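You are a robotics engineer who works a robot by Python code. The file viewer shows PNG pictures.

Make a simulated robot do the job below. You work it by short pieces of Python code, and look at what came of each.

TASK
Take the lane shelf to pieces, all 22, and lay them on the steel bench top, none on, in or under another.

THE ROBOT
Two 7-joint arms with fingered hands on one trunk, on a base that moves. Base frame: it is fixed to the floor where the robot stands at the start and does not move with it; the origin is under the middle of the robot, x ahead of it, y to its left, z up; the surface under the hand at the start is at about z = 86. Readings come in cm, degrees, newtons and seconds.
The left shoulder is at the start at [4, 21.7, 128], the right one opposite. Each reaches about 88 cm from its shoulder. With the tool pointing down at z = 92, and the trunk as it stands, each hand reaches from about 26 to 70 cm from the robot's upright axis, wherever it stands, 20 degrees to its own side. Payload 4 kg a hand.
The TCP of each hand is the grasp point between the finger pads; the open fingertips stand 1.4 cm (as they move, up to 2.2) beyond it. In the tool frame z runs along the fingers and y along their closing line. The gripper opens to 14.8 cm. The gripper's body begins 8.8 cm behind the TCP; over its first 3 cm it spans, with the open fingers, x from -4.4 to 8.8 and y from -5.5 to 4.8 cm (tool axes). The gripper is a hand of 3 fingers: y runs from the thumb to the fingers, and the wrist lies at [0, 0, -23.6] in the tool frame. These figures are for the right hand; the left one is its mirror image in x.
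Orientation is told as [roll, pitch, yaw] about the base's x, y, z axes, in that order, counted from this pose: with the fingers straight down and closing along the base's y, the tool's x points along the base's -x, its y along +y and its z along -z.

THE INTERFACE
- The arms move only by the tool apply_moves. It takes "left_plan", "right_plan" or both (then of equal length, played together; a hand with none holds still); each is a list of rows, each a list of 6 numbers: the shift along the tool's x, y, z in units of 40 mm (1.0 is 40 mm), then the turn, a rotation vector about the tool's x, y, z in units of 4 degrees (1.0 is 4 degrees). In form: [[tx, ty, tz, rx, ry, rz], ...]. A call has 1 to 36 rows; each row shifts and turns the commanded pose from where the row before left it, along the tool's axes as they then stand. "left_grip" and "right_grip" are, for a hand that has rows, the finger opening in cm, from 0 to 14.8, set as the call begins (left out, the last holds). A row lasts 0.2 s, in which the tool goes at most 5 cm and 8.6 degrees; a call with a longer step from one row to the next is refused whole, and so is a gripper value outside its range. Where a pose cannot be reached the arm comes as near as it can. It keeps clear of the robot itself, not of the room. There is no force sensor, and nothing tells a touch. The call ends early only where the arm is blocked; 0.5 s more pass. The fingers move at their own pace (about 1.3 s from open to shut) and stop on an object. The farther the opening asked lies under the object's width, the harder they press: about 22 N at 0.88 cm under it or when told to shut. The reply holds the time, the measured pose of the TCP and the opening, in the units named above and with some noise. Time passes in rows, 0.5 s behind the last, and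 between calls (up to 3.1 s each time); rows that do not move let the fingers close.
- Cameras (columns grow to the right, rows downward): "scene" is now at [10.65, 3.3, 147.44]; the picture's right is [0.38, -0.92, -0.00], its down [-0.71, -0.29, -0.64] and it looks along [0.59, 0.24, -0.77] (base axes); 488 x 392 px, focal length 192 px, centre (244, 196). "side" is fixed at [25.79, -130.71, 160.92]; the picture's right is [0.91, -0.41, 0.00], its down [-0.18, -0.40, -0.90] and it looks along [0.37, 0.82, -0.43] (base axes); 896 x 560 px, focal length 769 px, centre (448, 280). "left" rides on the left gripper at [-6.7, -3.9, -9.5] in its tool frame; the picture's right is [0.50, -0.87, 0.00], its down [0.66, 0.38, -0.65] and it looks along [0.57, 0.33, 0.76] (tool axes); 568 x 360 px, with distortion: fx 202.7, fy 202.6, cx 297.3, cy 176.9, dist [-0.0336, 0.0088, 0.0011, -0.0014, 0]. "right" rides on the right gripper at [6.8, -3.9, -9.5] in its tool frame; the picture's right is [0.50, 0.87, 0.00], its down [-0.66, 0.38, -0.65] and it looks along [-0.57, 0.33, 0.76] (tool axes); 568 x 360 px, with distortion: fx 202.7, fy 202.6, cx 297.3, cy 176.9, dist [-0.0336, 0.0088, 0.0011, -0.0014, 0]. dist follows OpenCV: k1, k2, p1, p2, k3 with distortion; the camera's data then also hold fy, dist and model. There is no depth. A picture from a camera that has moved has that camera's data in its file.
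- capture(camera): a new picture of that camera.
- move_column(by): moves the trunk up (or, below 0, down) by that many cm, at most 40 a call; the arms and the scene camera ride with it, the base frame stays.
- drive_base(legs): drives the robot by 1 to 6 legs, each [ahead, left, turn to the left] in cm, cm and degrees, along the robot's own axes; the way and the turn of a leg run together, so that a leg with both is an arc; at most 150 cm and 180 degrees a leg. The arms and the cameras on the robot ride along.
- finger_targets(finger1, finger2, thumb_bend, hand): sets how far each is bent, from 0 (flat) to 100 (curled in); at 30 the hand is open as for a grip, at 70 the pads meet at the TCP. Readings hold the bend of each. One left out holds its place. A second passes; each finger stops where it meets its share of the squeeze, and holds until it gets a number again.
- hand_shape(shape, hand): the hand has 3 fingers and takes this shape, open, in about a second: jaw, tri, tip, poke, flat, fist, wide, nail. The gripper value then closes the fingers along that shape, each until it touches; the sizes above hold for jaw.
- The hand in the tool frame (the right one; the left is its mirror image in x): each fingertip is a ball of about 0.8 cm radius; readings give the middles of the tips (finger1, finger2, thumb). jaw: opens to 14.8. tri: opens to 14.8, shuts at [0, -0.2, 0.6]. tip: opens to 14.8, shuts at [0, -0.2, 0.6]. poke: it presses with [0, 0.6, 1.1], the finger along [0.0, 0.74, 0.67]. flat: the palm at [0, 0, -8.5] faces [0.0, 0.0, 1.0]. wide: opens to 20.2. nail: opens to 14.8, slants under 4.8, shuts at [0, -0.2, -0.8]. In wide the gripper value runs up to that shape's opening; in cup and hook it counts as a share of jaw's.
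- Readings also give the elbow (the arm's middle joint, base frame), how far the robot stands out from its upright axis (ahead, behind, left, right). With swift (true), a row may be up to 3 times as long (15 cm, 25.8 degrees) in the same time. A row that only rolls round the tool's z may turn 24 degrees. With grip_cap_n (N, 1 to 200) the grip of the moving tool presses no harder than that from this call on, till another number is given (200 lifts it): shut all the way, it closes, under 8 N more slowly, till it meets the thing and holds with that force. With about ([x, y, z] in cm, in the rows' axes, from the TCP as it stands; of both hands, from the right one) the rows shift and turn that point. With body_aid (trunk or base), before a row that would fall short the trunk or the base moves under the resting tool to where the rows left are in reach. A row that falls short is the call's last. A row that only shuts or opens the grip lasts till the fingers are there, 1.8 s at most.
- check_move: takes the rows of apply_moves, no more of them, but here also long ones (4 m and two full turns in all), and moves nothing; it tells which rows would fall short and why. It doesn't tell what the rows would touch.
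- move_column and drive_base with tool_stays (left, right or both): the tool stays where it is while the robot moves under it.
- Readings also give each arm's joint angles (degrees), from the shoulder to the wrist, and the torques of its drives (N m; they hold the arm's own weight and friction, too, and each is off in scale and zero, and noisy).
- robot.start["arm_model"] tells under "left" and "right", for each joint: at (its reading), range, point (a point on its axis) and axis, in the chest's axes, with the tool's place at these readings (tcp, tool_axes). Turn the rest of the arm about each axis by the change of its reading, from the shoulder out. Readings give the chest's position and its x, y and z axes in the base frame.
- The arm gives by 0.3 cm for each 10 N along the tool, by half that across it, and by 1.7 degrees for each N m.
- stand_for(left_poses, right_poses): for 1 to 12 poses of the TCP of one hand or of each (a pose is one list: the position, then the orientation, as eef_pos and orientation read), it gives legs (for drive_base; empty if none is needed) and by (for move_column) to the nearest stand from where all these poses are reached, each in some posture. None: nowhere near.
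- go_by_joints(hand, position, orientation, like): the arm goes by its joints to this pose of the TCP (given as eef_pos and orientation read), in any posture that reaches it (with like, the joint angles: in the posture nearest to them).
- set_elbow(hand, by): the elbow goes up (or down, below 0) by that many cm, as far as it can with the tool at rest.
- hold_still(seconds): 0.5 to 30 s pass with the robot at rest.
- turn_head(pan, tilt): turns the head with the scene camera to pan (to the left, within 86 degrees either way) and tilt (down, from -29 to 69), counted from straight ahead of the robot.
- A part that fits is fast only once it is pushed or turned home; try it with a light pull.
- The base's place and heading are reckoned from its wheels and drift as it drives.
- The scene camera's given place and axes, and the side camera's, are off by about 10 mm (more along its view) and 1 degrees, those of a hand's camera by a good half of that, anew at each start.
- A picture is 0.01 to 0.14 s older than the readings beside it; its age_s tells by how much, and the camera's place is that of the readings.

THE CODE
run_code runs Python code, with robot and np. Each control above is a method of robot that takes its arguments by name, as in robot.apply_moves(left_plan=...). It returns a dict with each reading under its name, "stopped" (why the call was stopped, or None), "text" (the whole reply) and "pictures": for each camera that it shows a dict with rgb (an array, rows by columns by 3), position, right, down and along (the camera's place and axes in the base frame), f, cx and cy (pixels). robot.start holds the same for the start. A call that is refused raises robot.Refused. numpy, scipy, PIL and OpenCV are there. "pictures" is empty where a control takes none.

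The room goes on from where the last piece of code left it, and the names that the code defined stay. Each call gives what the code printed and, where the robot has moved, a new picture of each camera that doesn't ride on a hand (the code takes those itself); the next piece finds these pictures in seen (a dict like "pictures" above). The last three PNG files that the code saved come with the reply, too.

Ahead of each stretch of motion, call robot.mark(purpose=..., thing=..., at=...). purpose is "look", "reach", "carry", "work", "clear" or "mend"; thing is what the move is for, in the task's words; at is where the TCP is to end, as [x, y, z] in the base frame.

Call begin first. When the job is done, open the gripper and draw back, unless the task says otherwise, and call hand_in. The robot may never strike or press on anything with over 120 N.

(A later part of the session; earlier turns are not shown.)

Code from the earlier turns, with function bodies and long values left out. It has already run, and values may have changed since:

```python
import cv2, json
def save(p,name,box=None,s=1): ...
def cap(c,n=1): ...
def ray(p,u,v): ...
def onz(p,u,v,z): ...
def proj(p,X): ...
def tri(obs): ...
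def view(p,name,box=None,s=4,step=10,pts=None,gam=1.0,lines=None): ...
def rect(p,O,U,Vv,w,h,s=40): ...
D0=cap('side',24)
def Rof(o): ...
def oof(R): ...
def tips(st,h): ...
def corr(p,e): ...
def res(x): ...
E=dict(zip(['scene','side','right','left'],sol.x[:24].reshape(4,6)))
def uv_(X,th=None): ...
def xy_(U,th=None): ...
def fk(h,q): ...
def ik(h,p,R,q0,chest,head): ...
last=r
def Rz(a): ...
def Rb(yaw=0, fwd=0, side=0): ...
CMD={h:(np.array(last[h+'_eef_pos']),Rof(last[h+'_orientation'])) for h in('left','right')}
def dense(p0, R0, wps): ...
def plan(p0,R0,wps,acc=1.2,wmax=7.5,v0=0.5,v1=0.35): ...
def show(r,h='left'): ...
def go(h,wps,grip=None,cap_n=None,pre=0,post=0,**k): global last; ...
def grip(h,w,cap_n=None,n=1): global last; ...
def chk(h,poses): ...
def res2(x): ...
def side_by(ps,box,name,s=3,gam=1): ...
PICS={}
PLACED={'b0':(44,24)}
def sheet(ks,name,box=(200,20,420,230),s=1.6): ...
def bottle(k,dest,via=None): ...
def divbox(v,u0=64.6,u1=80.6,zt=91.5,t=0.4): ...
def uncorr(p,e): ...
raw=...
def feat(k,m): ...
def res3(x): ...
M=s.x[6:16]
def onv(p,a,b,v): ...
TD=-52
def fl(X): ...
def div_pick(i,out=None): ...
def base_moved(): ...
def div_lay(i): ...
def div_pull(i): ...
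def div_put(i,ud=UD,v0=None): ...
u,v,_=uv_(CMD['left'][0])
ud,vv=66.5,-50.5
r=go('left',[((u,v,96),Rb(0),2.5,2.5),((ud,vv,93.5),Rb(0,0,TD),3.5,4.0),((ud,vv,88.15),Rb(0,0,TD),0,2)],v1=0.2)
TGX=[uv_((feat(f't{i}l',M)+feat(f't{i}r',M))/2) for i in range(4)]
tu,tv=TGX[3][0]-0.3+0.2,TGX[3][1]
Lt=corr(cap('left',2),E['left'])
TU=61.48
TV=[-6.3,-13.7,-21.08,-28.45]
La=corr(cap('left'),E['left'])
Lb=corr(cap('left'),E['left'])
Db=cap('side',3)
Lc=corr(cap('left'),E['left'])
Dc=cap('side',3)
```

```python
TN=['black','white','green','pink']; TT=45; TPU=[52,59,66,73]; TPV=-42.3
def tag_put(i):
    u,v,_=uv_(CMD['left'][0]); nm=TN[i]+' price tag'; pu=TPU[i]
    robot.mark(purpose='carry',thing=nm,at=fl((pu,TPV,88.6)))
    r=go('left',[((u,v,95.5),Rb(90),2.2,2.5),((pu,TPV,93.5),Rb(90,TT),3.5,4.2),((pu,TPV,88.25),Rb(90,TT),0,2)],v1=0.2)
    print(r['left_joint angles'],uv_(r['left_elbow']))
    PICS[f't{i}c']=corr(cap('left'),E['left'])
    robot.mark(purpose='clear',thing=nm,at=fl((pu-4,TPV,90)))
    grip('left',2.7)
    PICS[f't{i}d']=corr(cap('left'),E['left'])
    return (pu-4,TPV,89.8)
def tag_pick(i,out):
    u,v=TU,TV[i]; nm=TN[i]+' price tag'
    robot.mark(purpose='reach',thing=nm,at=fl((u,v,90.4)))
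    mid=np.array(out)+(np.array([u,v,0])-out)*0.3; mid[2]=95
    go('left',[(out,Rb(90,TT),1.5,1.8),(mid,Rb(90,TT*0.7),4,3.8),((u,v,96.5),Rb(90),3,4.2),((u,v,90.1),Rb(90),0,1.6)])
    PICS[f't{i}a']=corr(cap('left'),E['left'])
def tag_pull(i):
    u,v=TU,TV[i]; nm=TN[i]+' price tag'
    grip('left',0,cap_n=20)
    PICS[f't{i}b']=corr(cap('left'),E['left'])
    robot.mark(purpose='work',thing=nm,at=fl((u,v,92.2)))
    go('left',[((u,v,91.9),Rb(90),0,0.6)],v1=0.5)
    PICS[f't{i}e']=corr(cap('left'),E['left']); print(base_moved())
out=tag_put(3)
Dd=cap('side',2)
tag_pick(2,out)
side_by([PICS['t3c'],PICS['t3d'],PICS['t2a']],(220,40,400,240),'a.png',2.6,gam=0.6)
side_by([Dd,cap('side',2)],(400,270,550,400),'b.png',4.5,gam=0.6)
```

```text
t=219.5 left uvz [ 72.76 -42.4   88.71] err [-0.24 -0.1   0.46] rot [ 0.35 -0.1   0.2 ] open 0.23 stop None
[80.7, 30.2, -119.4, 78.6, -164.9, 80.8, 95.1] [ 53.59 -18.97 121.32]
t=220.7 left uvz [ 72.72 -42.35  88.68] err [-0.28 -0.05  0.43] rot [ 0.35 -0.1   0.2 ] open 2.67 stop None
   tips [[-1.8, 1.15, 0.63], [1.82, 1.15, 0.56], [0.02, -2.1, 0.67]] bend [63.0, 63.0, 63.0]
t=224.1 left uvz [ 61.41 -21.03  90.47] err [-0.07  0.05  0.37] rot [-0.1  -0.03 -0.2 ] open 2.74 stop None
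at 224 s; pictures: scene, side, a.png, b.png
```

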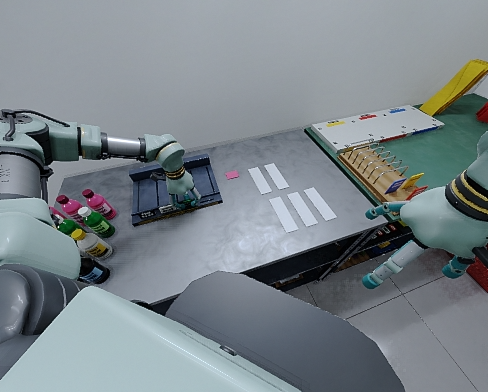

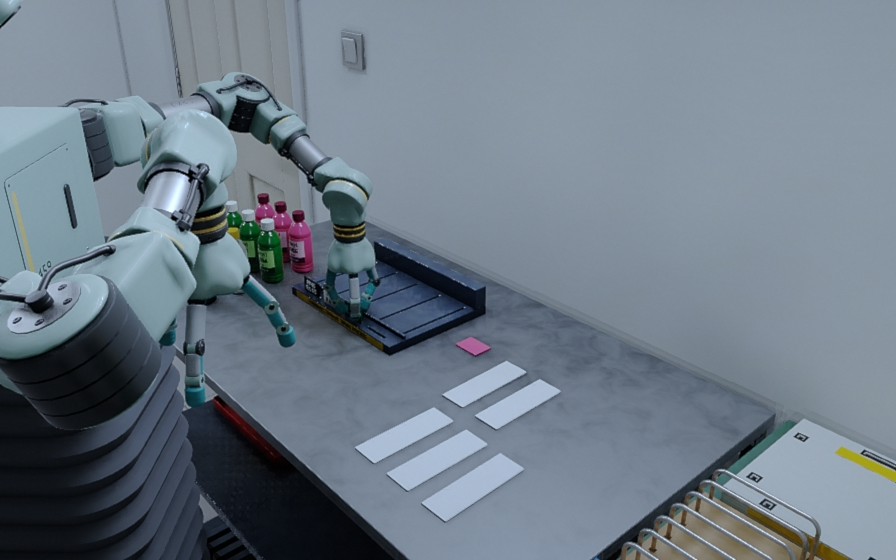

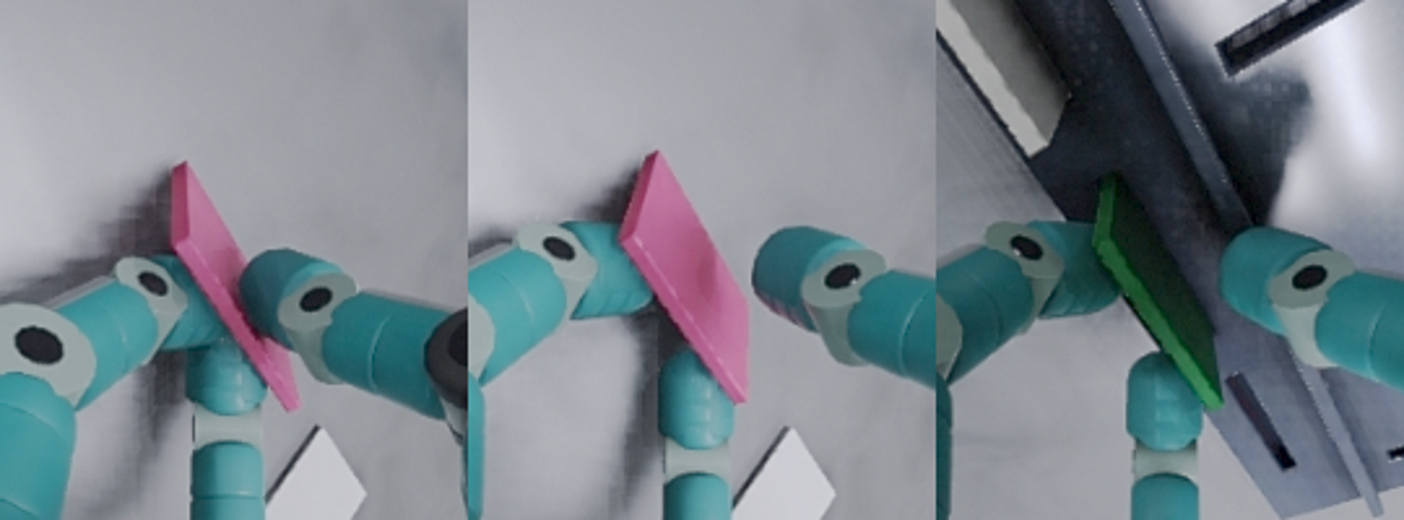

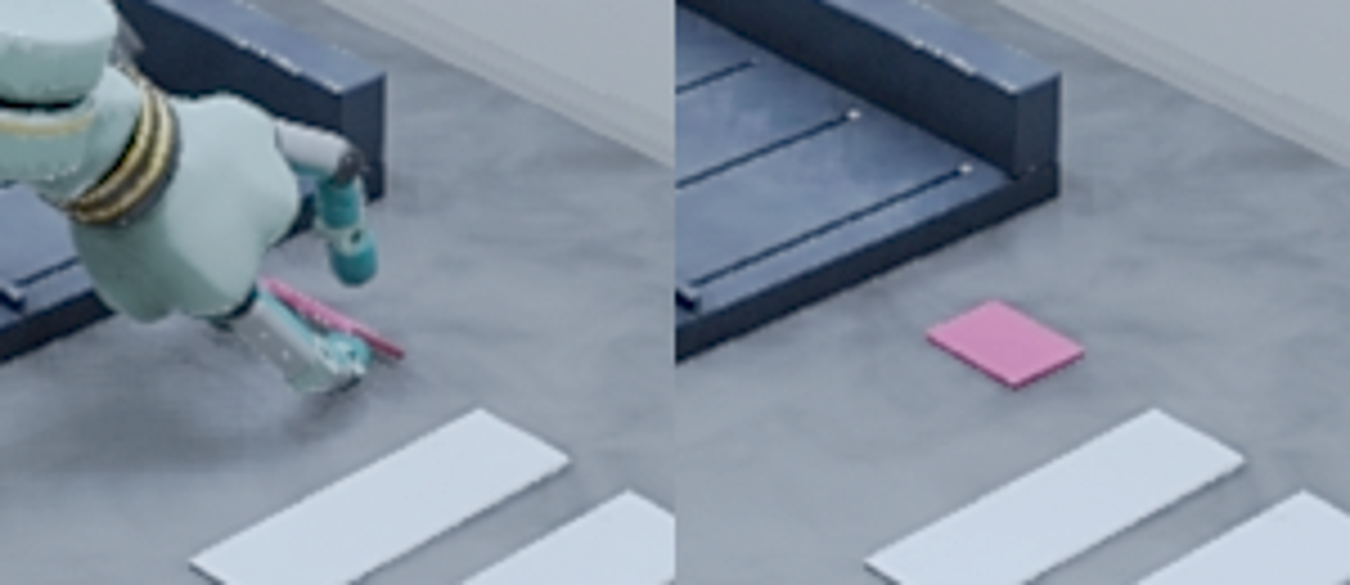

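```python
def chkpath(wps):
    rows,_,_=plan(*CMD['left'],wps); t=robot.check_move(left_plan=rows)['text']; print(t.split('\n')[0][:300]); return t.startswith('every row')
def put_ok(i):
    u,v,_=uv_(CMD['left'][0]); pu=TPU[i]
    return chkpath([((u,v,95.5),Rb(90),2.2,2.5),((pu,TPV,93.5),Rb(90,TT),3.5,4.2),((pu,TPV,88.25),Rb(90,TT),0,2),((pu-4,TPV,89.8),Rb(90,TT),0,2)])
def has_tag(i):
    a=PICS[f't{i}b']['rgb'][135:150,291:297].astype(float).mean((0,1)); b=PICS[f't{i}e']['rgb'][135:150,291:297].astype(float).mean((0,1)); print(a,b,last['left_opening'])
tag_pull(2); has_tag(2)
assert put_ok(2) and base_moved().min()>0.8
out=tag_put(2)
tag_pick(1,out)
side_by([PICS['t2e'],PICS['t2c'],PICS['t2d'],PICS['t1a']],(220,40,400,240),'a.png',2,gam=0.6)
```

```text
t=225.8 left uvz [ 61.21 -20.95  90.27] err [-0.27  0.13  0.17] rot [-0.13  0.07 -0.1 ] open 0.5 stop None
   tips [[-0.47, 0.53, 0.51], [0.6, 0.45, 0.39], [0.01, -0.91, 0.47]] bend [71.0, 71.0, 68.0]
t=227.9 left uvz [ 61.17 -21.01  92.18] err [-0.31  0.07  0.28] rot [-0.1  -0.03 -0.1 ] open 0.49 stop None
[0.99 0.94 0.99]
[ 4.54 26.17 12.51] [ 4.07 26.27 11.12] 0.49
every row is in reach
t=231.6 left uvz [ 65.8  -42.22  88.65] err [-0.2   0.08  0.4 ] rot [ 0.15 -0.16  0.2 ] open 0.46 stop None
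[86.7, 25.4, -131.7, 91.9, -165.0, 87.4, 109.3] [ 53.59 -22.01 124.48]
t=232.7 left uvz [ 65.8  -42.22  88.65] err [-0.2   0.08  0.4 ] rot [ 0.15 -0.16  0.2 ] open 2.8 stop None
   tips [[-1.71, 1.15, 0.57], [1.77, 0.97, 0.51], [-0.04, -2.19, 0.56]] bend [63.0, 64.0, 62.0]
t=236.3 left uvz [ 61.34 -13.55  90.48] err [-0.14  0.15  0.38] rot [0.07 0.13 0.  ] open 2.88 stop None
at 236 s; pictures: scene, side, a.png
```

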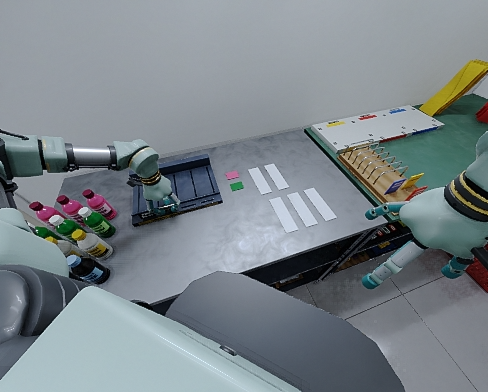

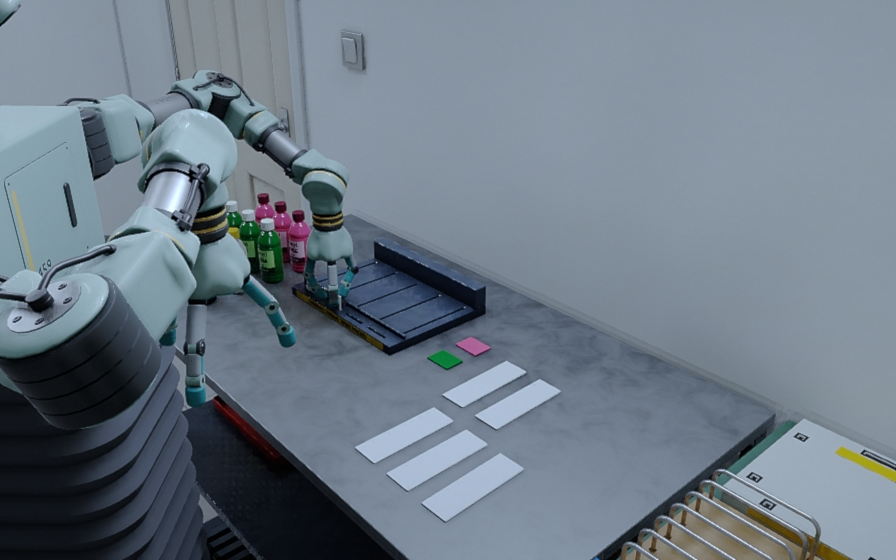

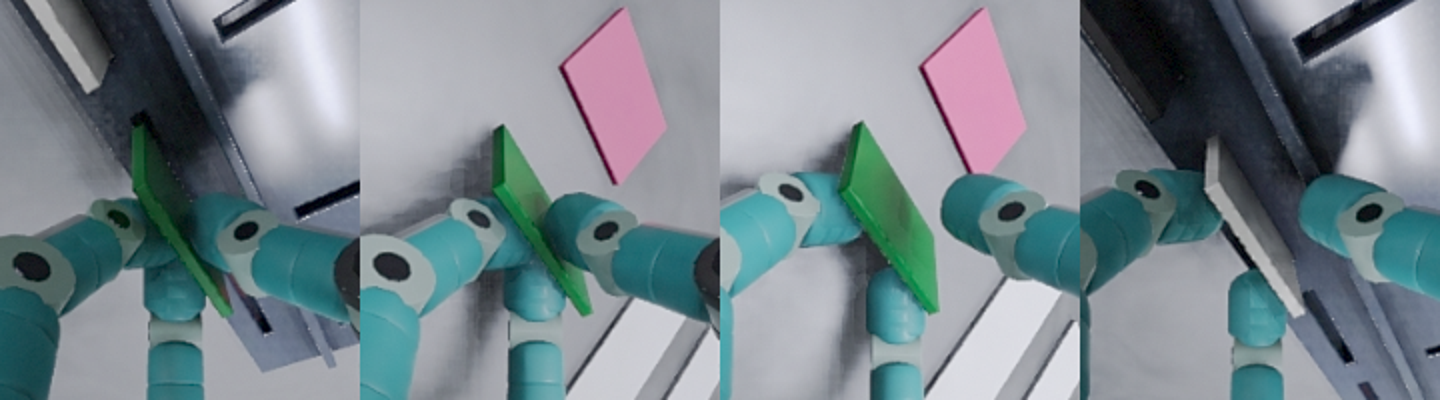

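```python
RT=Rz(-25)@Rb(90,TT); BK=np.array([-np.cos(np.radians(25)),np.sin(np.radians(25))])
def tag_put2(i,pu,pv):
    u,v,_=uv_(CMD['left'][0]); nm=TN[i]+' price tag'
    w=[((u,v,95.5),Rb(90),2.2,2.5),((pu,pv,93.5),RT,3.5,4.2),((pu,pv,88.2),RT,0,2)]
    o=(pu+4*BK[0],pv+4*BK[1],89.8)
    assert chkpath(w+[(o,RT,0,2)])
    robot.mark(purpose='carry',thing=nm,at=fl((pu,pv,88.6)))
    r=go('left',w,v1=0.2)
    print(r['left_joint angles'],uv_(r['left_elbow']))
    PICS[f't{i}c']=corr(cap('left'),E['left'])
    robot.mark(purpose='clear',thing=nm,at=fl(o))
    grip('left',2.7)
    PICS[f't{i}d']=corr(cap('left'),E['left'])
    return o
tag_pull(1); has_tag(1); assert base_moved()[[0,2]].min()>0.85
out=tag_put2(1,58,-42)
u,v=TU-0.08,TV[0]
robot.mark(purpose='reach',thing='black price tag',at=fl((u,v,90.4)))
go('left',[(out,RT,1.5,1.8),((56,-30,95),Rz(-17)@Rb(90,32),4,3.8),((u,v,96.5),Rb(90),3,4.2),((u,v,90.1),Rb(90),0,1.6)])
PICS['t0a']=corr(cap('left'),E['left'])
side_by([PICS['t1e'],PICS['t1c'],PICS['t1d'],PICS['t0a']],(220,40,400,240),'a.png',2,gam=0.6)
```

```text
t=237.9 left uvz [ 61.3  -13.55  90.27] err [-0.18  0.15  0.17] rot [-0.09  0.29  0.  ] open 0.32 stop None
   tips [[-0.44, 0.41, 0.54], [0.63, 0.54, 0.44], [-0.01, -0.96, 0.59]] bend [70.0, 71.0, 69.0]
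t=240.1 left uvz [ 61.27 -13.62  92.11] err [-0.21  0.08  0.21] rot [-0.06  0.19  0.  ] open 0.32 stop None
[0.98 0.92 0.99]
[67.38 78.21 78.78] [87.36 93.41 93.68] 0.32
left hand would fall short: row 8, 9, 10, 12, 15 (row 8: joint 3, 5 at its end (1 is at the shoulder); short by 1.8 cm and 4.0 degrees; another posture of the arm reaches the last pose; with body_aid the robot looks for a place from which the rows are in reach)
Traceback (most recent call last):
  File "code38", line 17, in <module>
    out=tag_put2(1,58,-42)
  File "code38", line 7, in tag_put2
    assert chkpath(w+[(o,RT,0,2)])
           ~~~~~~~^^^^^^^^^^^^^^^^
AssertionError
at 240 s; pictures: scene, side
```

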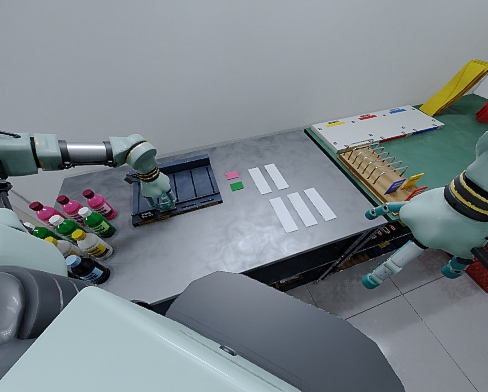

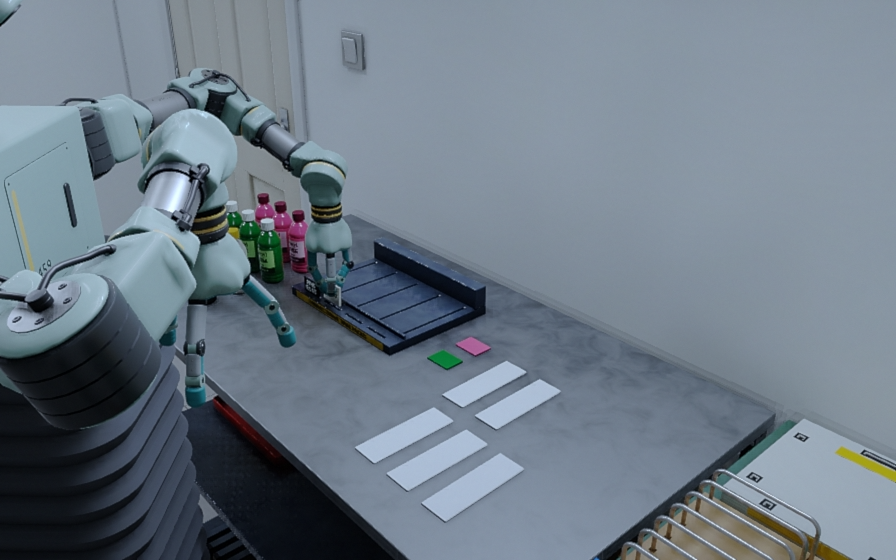

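```python
u,v,_=uv_(CMD['left'][0])
for pu,pv,yw in [(59,-42.3,0),(58,-43,20),(51,-43,0),(51,-43,25),(58,-41,-90),(50,-43,-90),(50,-43,-75)]:
    R_=Rz(yw)@Rb(90,TT); b=np.array([-np.cos(np.radians(yw)),-np.sin(np.radians(yw))])
    print(pu,pv,yw,end=': ')
    chkpath([((u,v,95.5),Rb(90),2.2,2.5),((pu,pv,93.5),R_,3.5,4.2),((pu,pv,88.2),R_,0,2),((pu+4*b[0],pv+4*b[1],89.8),R_,0,2)])
print(last['left_joint angles'])
```

```text
59 -42.3 0: every row is in reach
58 -43 20: every row is in reach
51 -43 0: every row is in reach
51 -43 25: every row is in reach
58 -41 -90: every row is in reach
50 -43 -90: every row is in reach
50 -43 -75: left hand would fall short: row 16 (row 16: joint 5 at its end (1 is at the shoulder); short by 0.8 cm and 0.0 degrees; another posture of the arm reaches the last pose; with body_aid the robot looks for a place from which the rows are in reach)
[96.7, 77.7, -122.2, 106.9, -118.1, 76.7, 50.4]
at 240 s; pictures: scene, side
```

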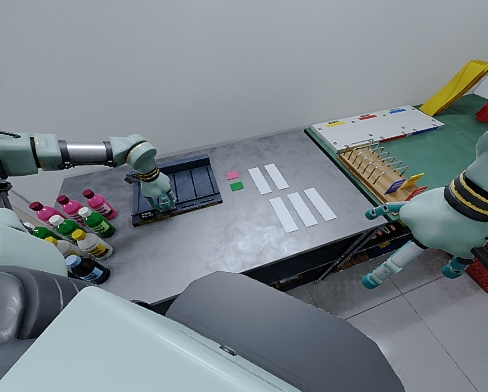

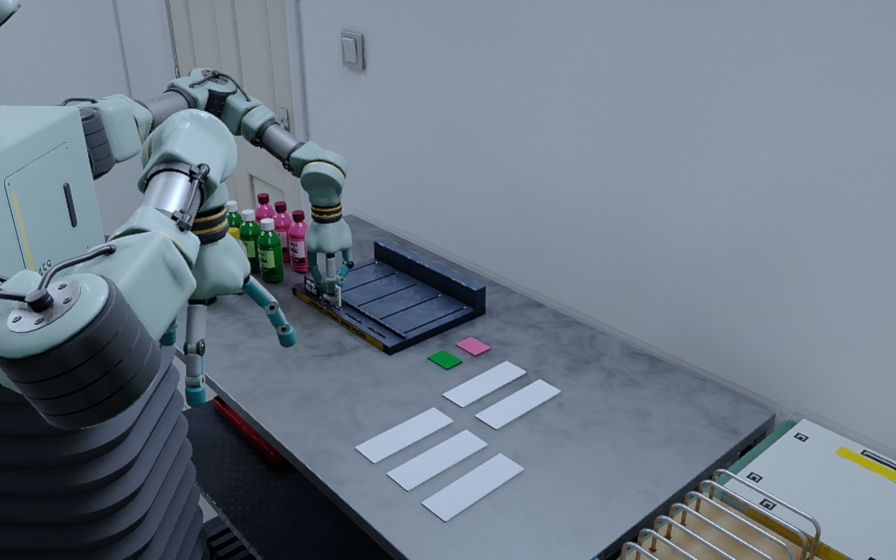

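```python
out=tag_put(1)
TU0=TU; TU=TU0-0.08
mid=np.array(out)+(np.array([TU,TV[0],0])-out)*0.3; mid[2]=95
assert chkpath([(out,Rb(90,TT),1.5,1.8),(mid,Rb(90,TT*0.7),4,3.8),((TU,TV[0],96.5),Rb(90),3,4.2),((TU,TV[0],90.1),Rb(90),0,1.6)])
tag_pick(0,out)
side_by([PICS['t1e'],PICS['t1c'],PICS['t1d'],PICS['t0a']],(220,40,400,240),'a.png',2,gam=0.6)
```

```text
t=243.7 left uvz [ 58.85 -42.3   88.67] err [-0.15  0.    0.42] rot [-0.1  -0.03  0.2 ] open 0.32 stop None
[89.3, 18.3, -138.0, 101.5, -165.0, 94.4, 120.2] [ 51.96 -26.2  126.21]
t=244.8 left uvz [ 58.85 -42.28  88.67] err [-0.15  0.02  0.42] rot [-0.1  -0.03  0.2 ] open 2.69 stop None
   tips [[-1.85, 1.05, 0.54], [1.69, 1.16, 0.49], [-0.03, -2.12, 0.63]] bend [63.0, 63.0, 63.0]
every row is in reach
t=248.7 left uvz [61.35 -6.14 90.48] err [-0.05  0.16  0.38] rot [ 0.06 -0.19 -0.2 ] open 2.76 stop None
at 249 s; pictures: scene, side, a.png
```

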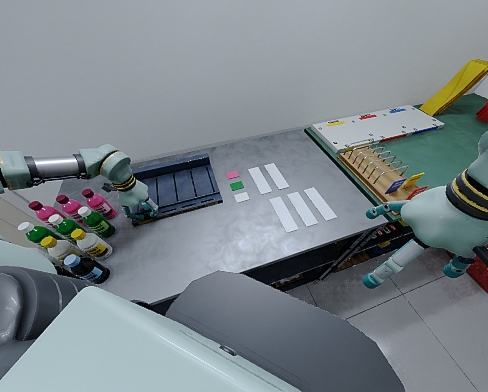

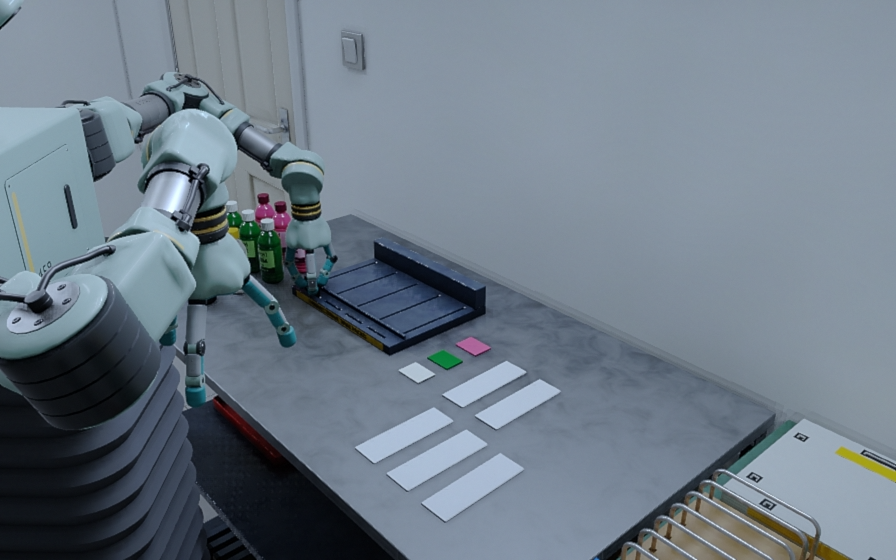

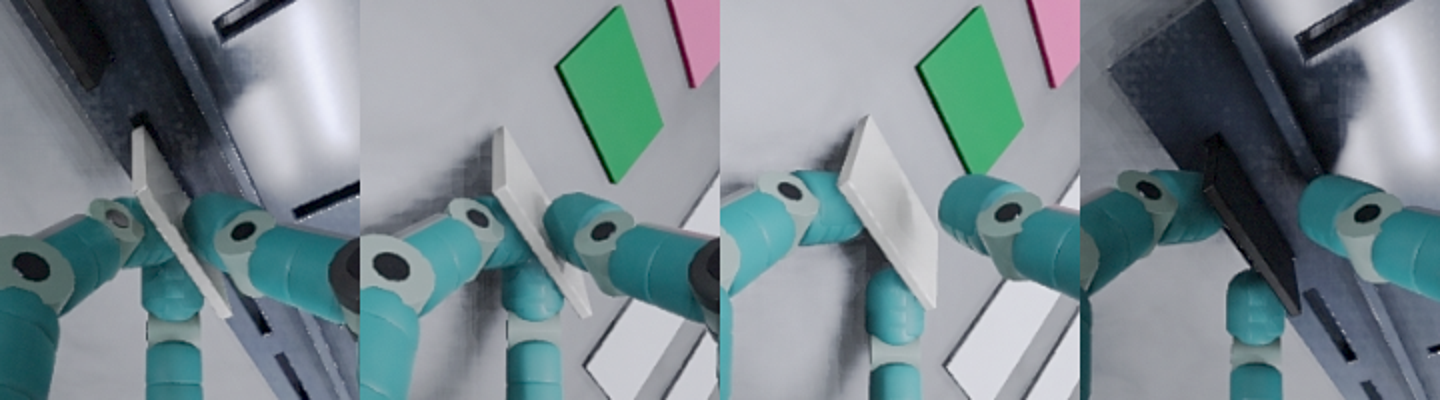

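```python
tag_pull(0); has_tag(0); assert base_moved()[[0,2]].min()>0.85
assert put_ok(0)
out=tag_put(0)
side_by([PICS['t0b'],PICS['t0e'],PICS['t0c'],PICS['t0d']],(220,40,400,240),'a.png',2,gam=0.6)
Dn=cap('side',12)
view(Dn,'b.png',(430,260,500,330),14,gam=0.55)
view(PICS['t0d'],'c.png',None,2.4,step=20,gam=0.6)
```

```text
t=251.1 left uvz [61.07 -6.19 90.42] err [-0.33  0.11  0.32] rot [ 0.03 -0.1  -0.1 ] open 0.5 stop None
   tips [[-0.41, 0.41, 0.53], [0.59, 0.46, 0.36], [-0.01, -0.96, 0.52]] bend [71.0, 71.0, 68.0]
t=253.1 left uvz [61.25 -6.17 92.12] err [-0.15  0.13  0.22] rot [-0.07 -0.12 -0.2 ] open 0.5 stop None
[0.98 0.87 0.99]
[4.76 5.93 7.02] [5.29 6.89 7.76] 0.5
every row is in reach
t=257.2 left uvz [ 51.65 -42.26  88.58] err [-0.35  0.04  0.33] rot [ 0.03 -0.1  -0.  ] open 0.51 stop None
[90.5, 11.0, -139.5, 110.3, -164.8, 103.5, 127.2] [ 49.64 -30.19 126.07]
t=258.6 left uvz [ 51.66 -42.25  88.56] err [-0.34  0.05  0.31] rot [ 0.13 -0.07 -0.  ] open 2.56 stop None
   tips [[-1.78, 1.13, 0.65], [1.77, 1.09, 0.64], [-0.03, -2.13, 0.63]] bend [63.0, 63.0, 63.0]
at 259 s; pictures: scene, side, a.png, b.png, c.png
```

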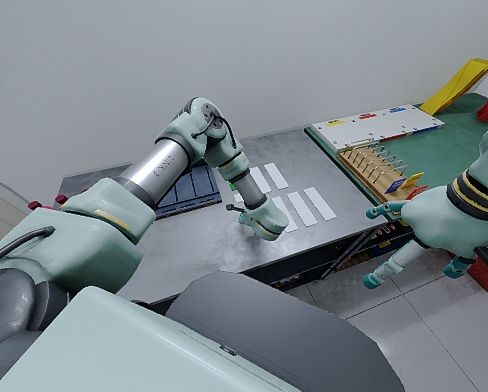

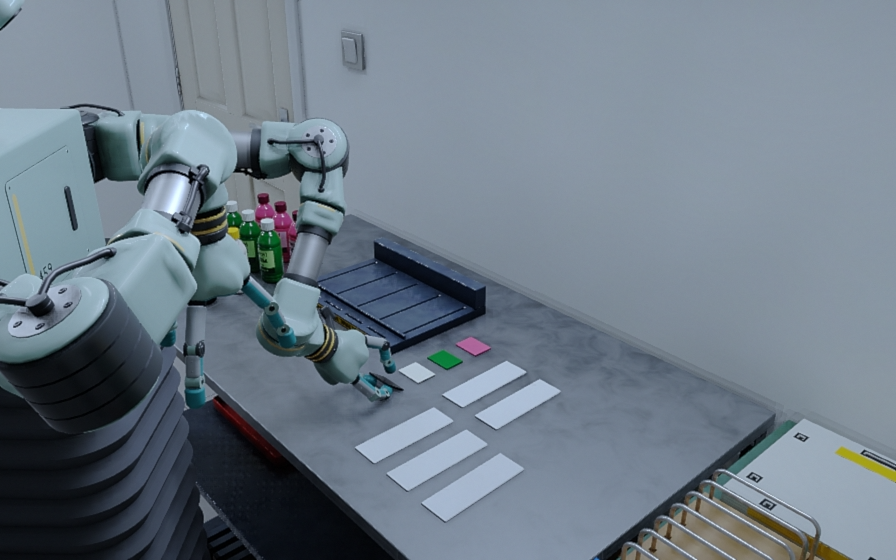

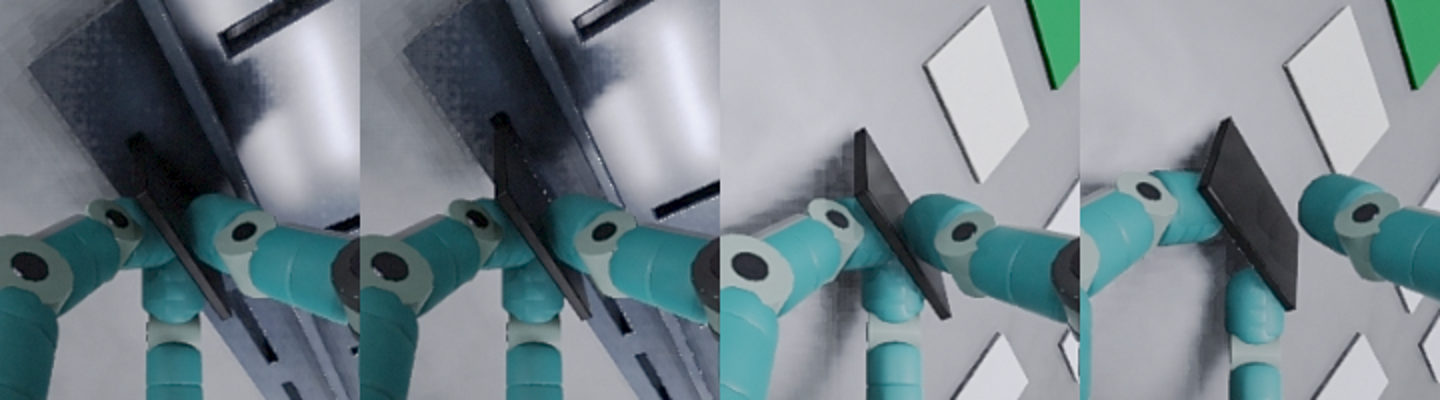

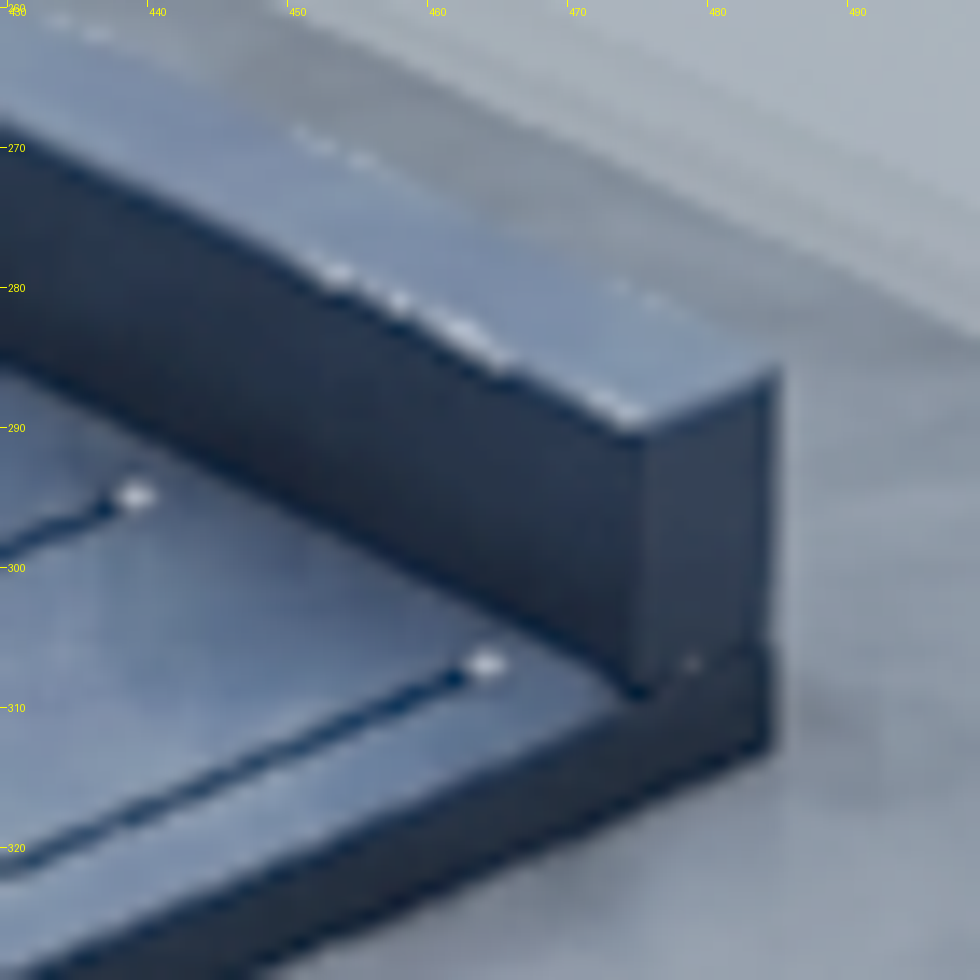

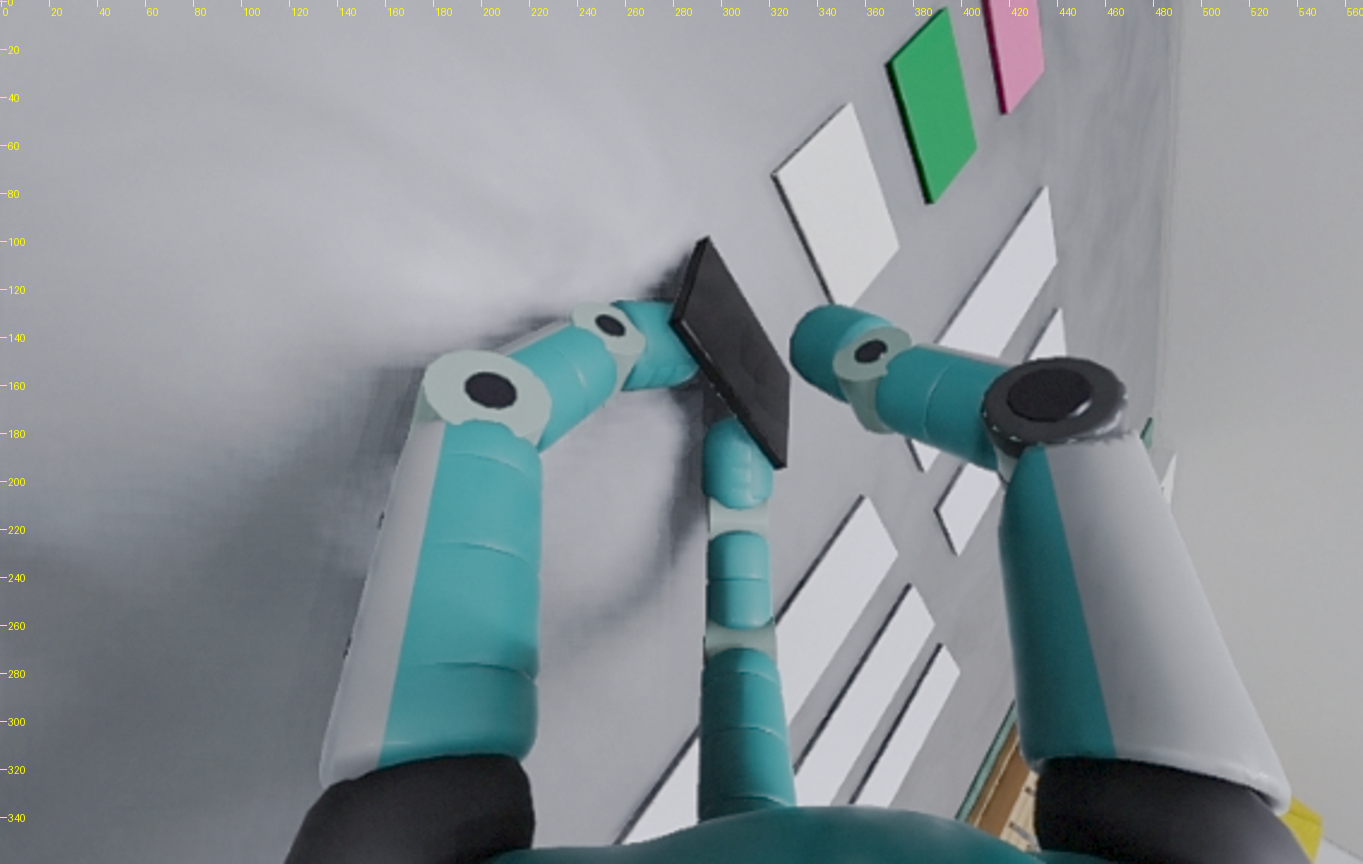

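```python
w1=[(out,Rb(90,TT),1.5,1.8),((48,-40,96),Rb(90,32),0,2.5)]
w2=[((48,-33,112),Rb(75),0,3.5)]
assert chkpath(w1+w2)
robot.mark(purpose='clear',thing='black price tag',at=fl((48,-33,112)))
go('left',w1,v1=1.5)
go('left',w2,grip=14.8,v0=1.5)
DF=cap('side',12);SF=cap('scene',6);LF=corr(cap('left',2),E['left'])
view(DF,'a.png',(200,180,600,540),3.4,step=20,gam=0.65)
view(SF,'b.png',(0,130,360,310),4,step=20,gam=0.8)
view(LF,'c.png',None,2.2,step=20,gam=0.7)
def shift(A,B,b):
    a=A['rgb'][b].astype(np.float32).mean(2);c=B['rgb'][b].astype(np.float32).mean(2)
    W=np.eye(2,3,dtype=np.float32); cc,W=cv2.findTransformECC(a,c,W,cv2.MOTION_TRANSLATION,(3,100,1e-6),None,1); return W[:,2],round(cc,3)
for nm,b in [('front right',np.s_[340:360,372:408]),('back right plate',np.s_[308:322,462:492]),('back wall top',np.s_[278:298,470:492]),('bench corner',np.s_[400:430,755:785])]:
    print(nm,shift(D0,DF,b))
```

```text
every row is in reach
t=260.4 left uvz [ 47.84 -39.96  96.43] err [-0.16  0.04  0.43] rot [-0.   0.  -0.2] open 2.57 stop None
t=263.0 left uvz [ 47.69 -32.91 112.31] err [-0.31  0.09  0.31] rot [ 0.1  0.  -0.1] open 14.65 stop None
front right (array([0.13, 0.07], dtype=float32), 0.984)
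back right plate (array([0.36, 0.  ], dtype=float32), 0.953)
back wall top (array([-0.02,  0.14], dtype=float32), 0.993)
bench corner (array([-0.3 ,  0.52], dtype=float32), 0.928)
at 263 s; pictures: scene, side, a.png, b.png, c.png
```

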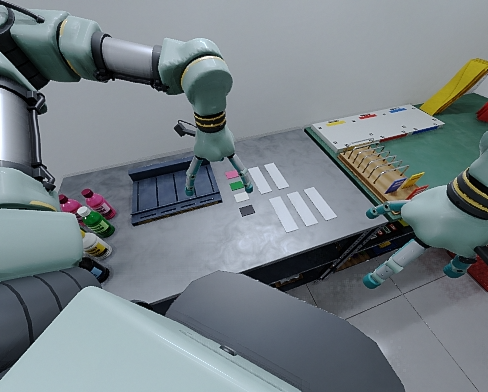

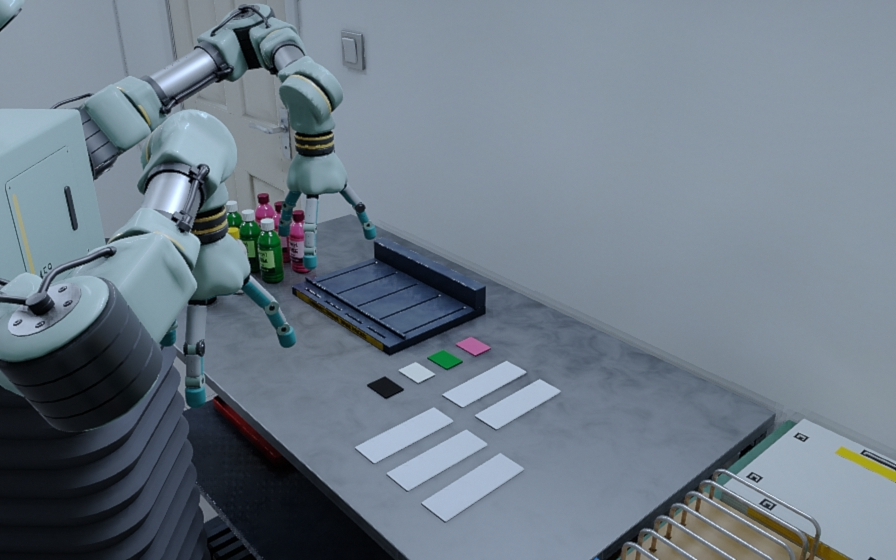

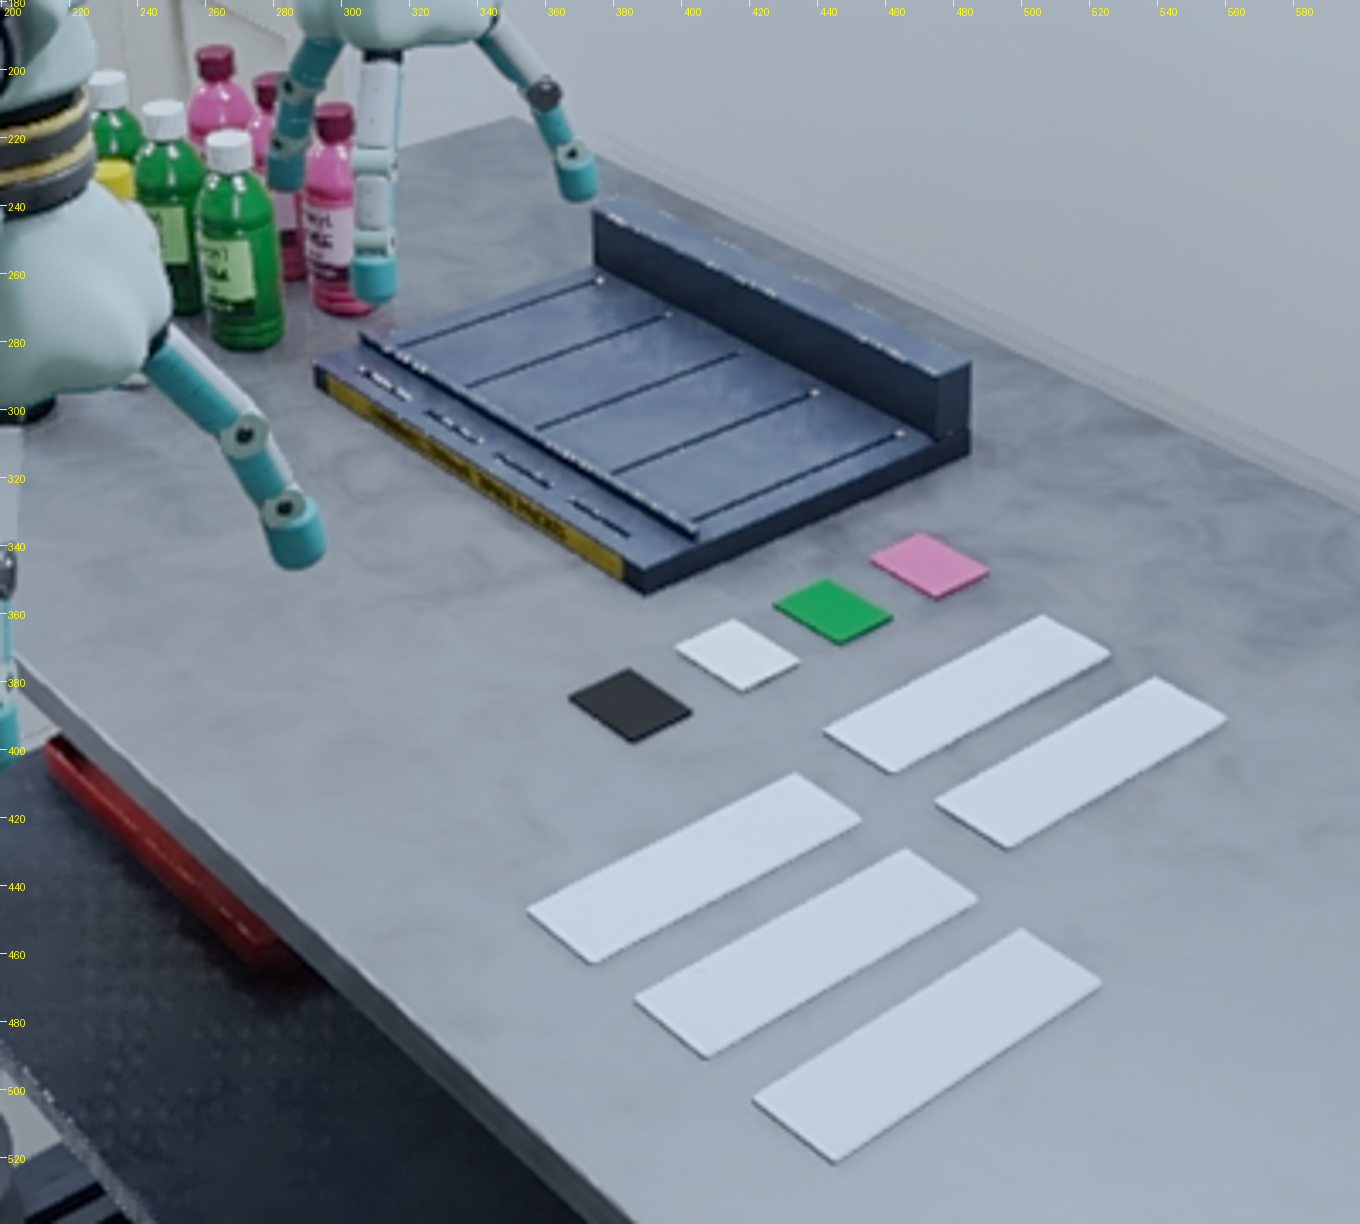

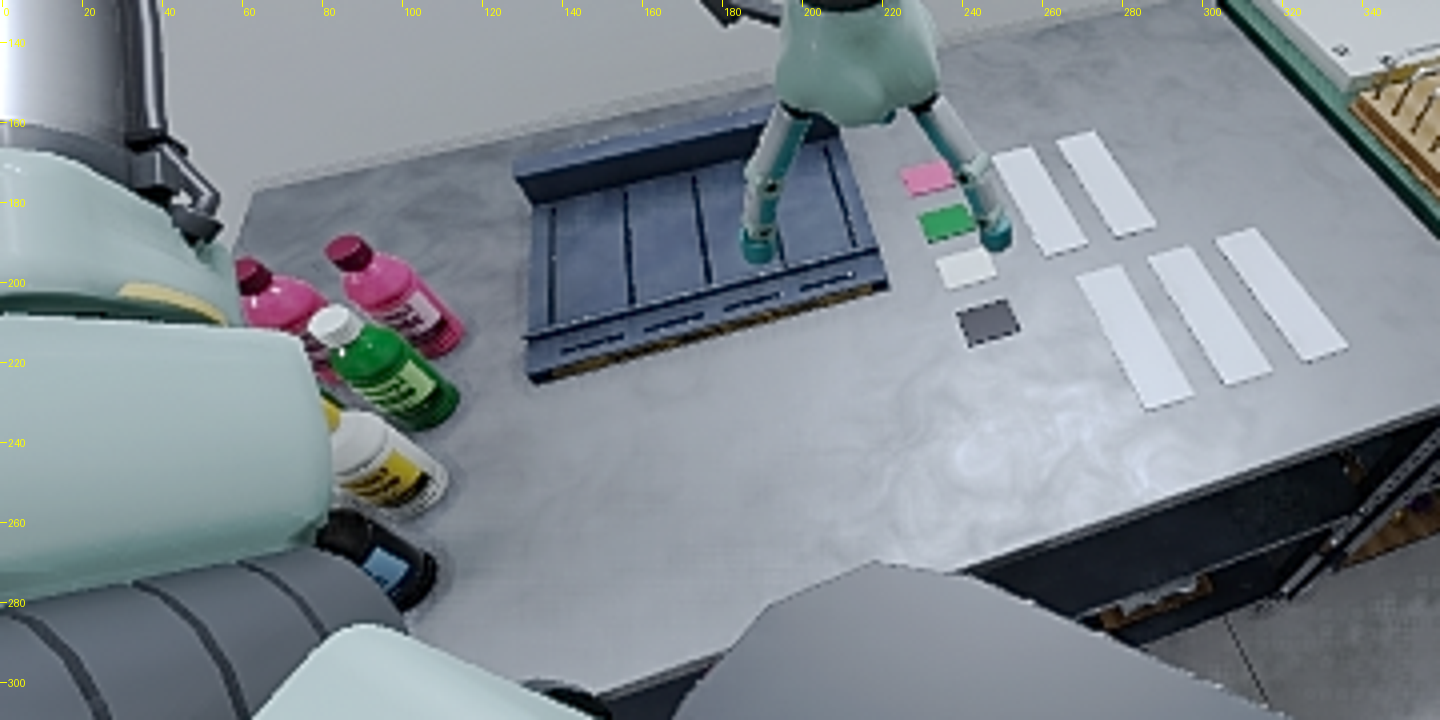

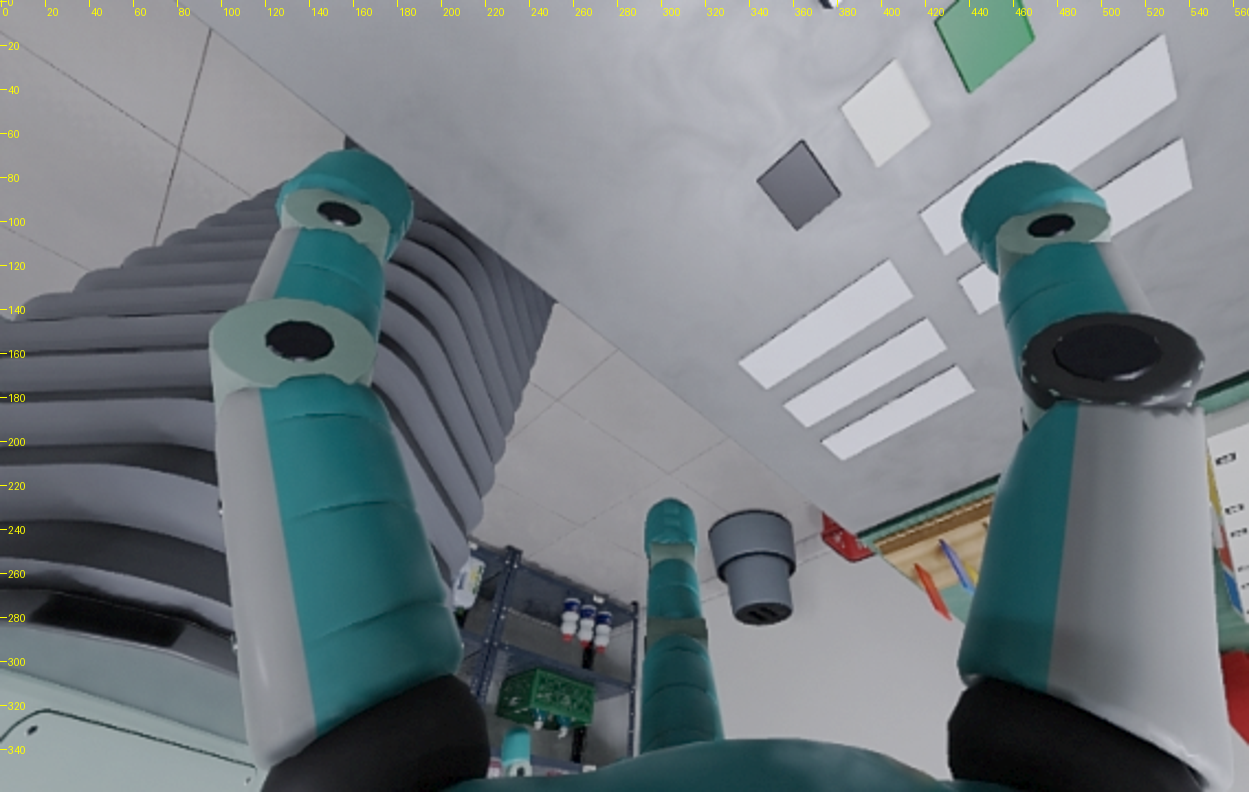

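```python
RF=corr(cap('right',6),E['right'])
caps=np.array([xy_((*d,100.3)) for d in PLACED.values()])
print(proj(RF,caps).round())
view(RF,'a.png',None,2.5,step=20,gam=0.7,pts=caps)
view(RF,'b.png',(370,150,568,330),6,step=20,gam=0.7,pts=caps)
view(corr(DF,E['side']),'c.png',(130,180,330,320),6,step=20,gam=0.7,pts=caps)
```

```text
[[1090.  147.]
 [ 902.  162.]
 [ 779.  172.]
 [ 882.  195.]
 [ 777.  200.]
 [ 701.  205.]
 [ 776.  223.]
 [ 707.  226.]
 [ 652.  229.]
 [ 712.  243.]
 [ 661.  245.]
 [ 618.  248.]]
at 263 s; pictures: a.png, b.png, c.png
```

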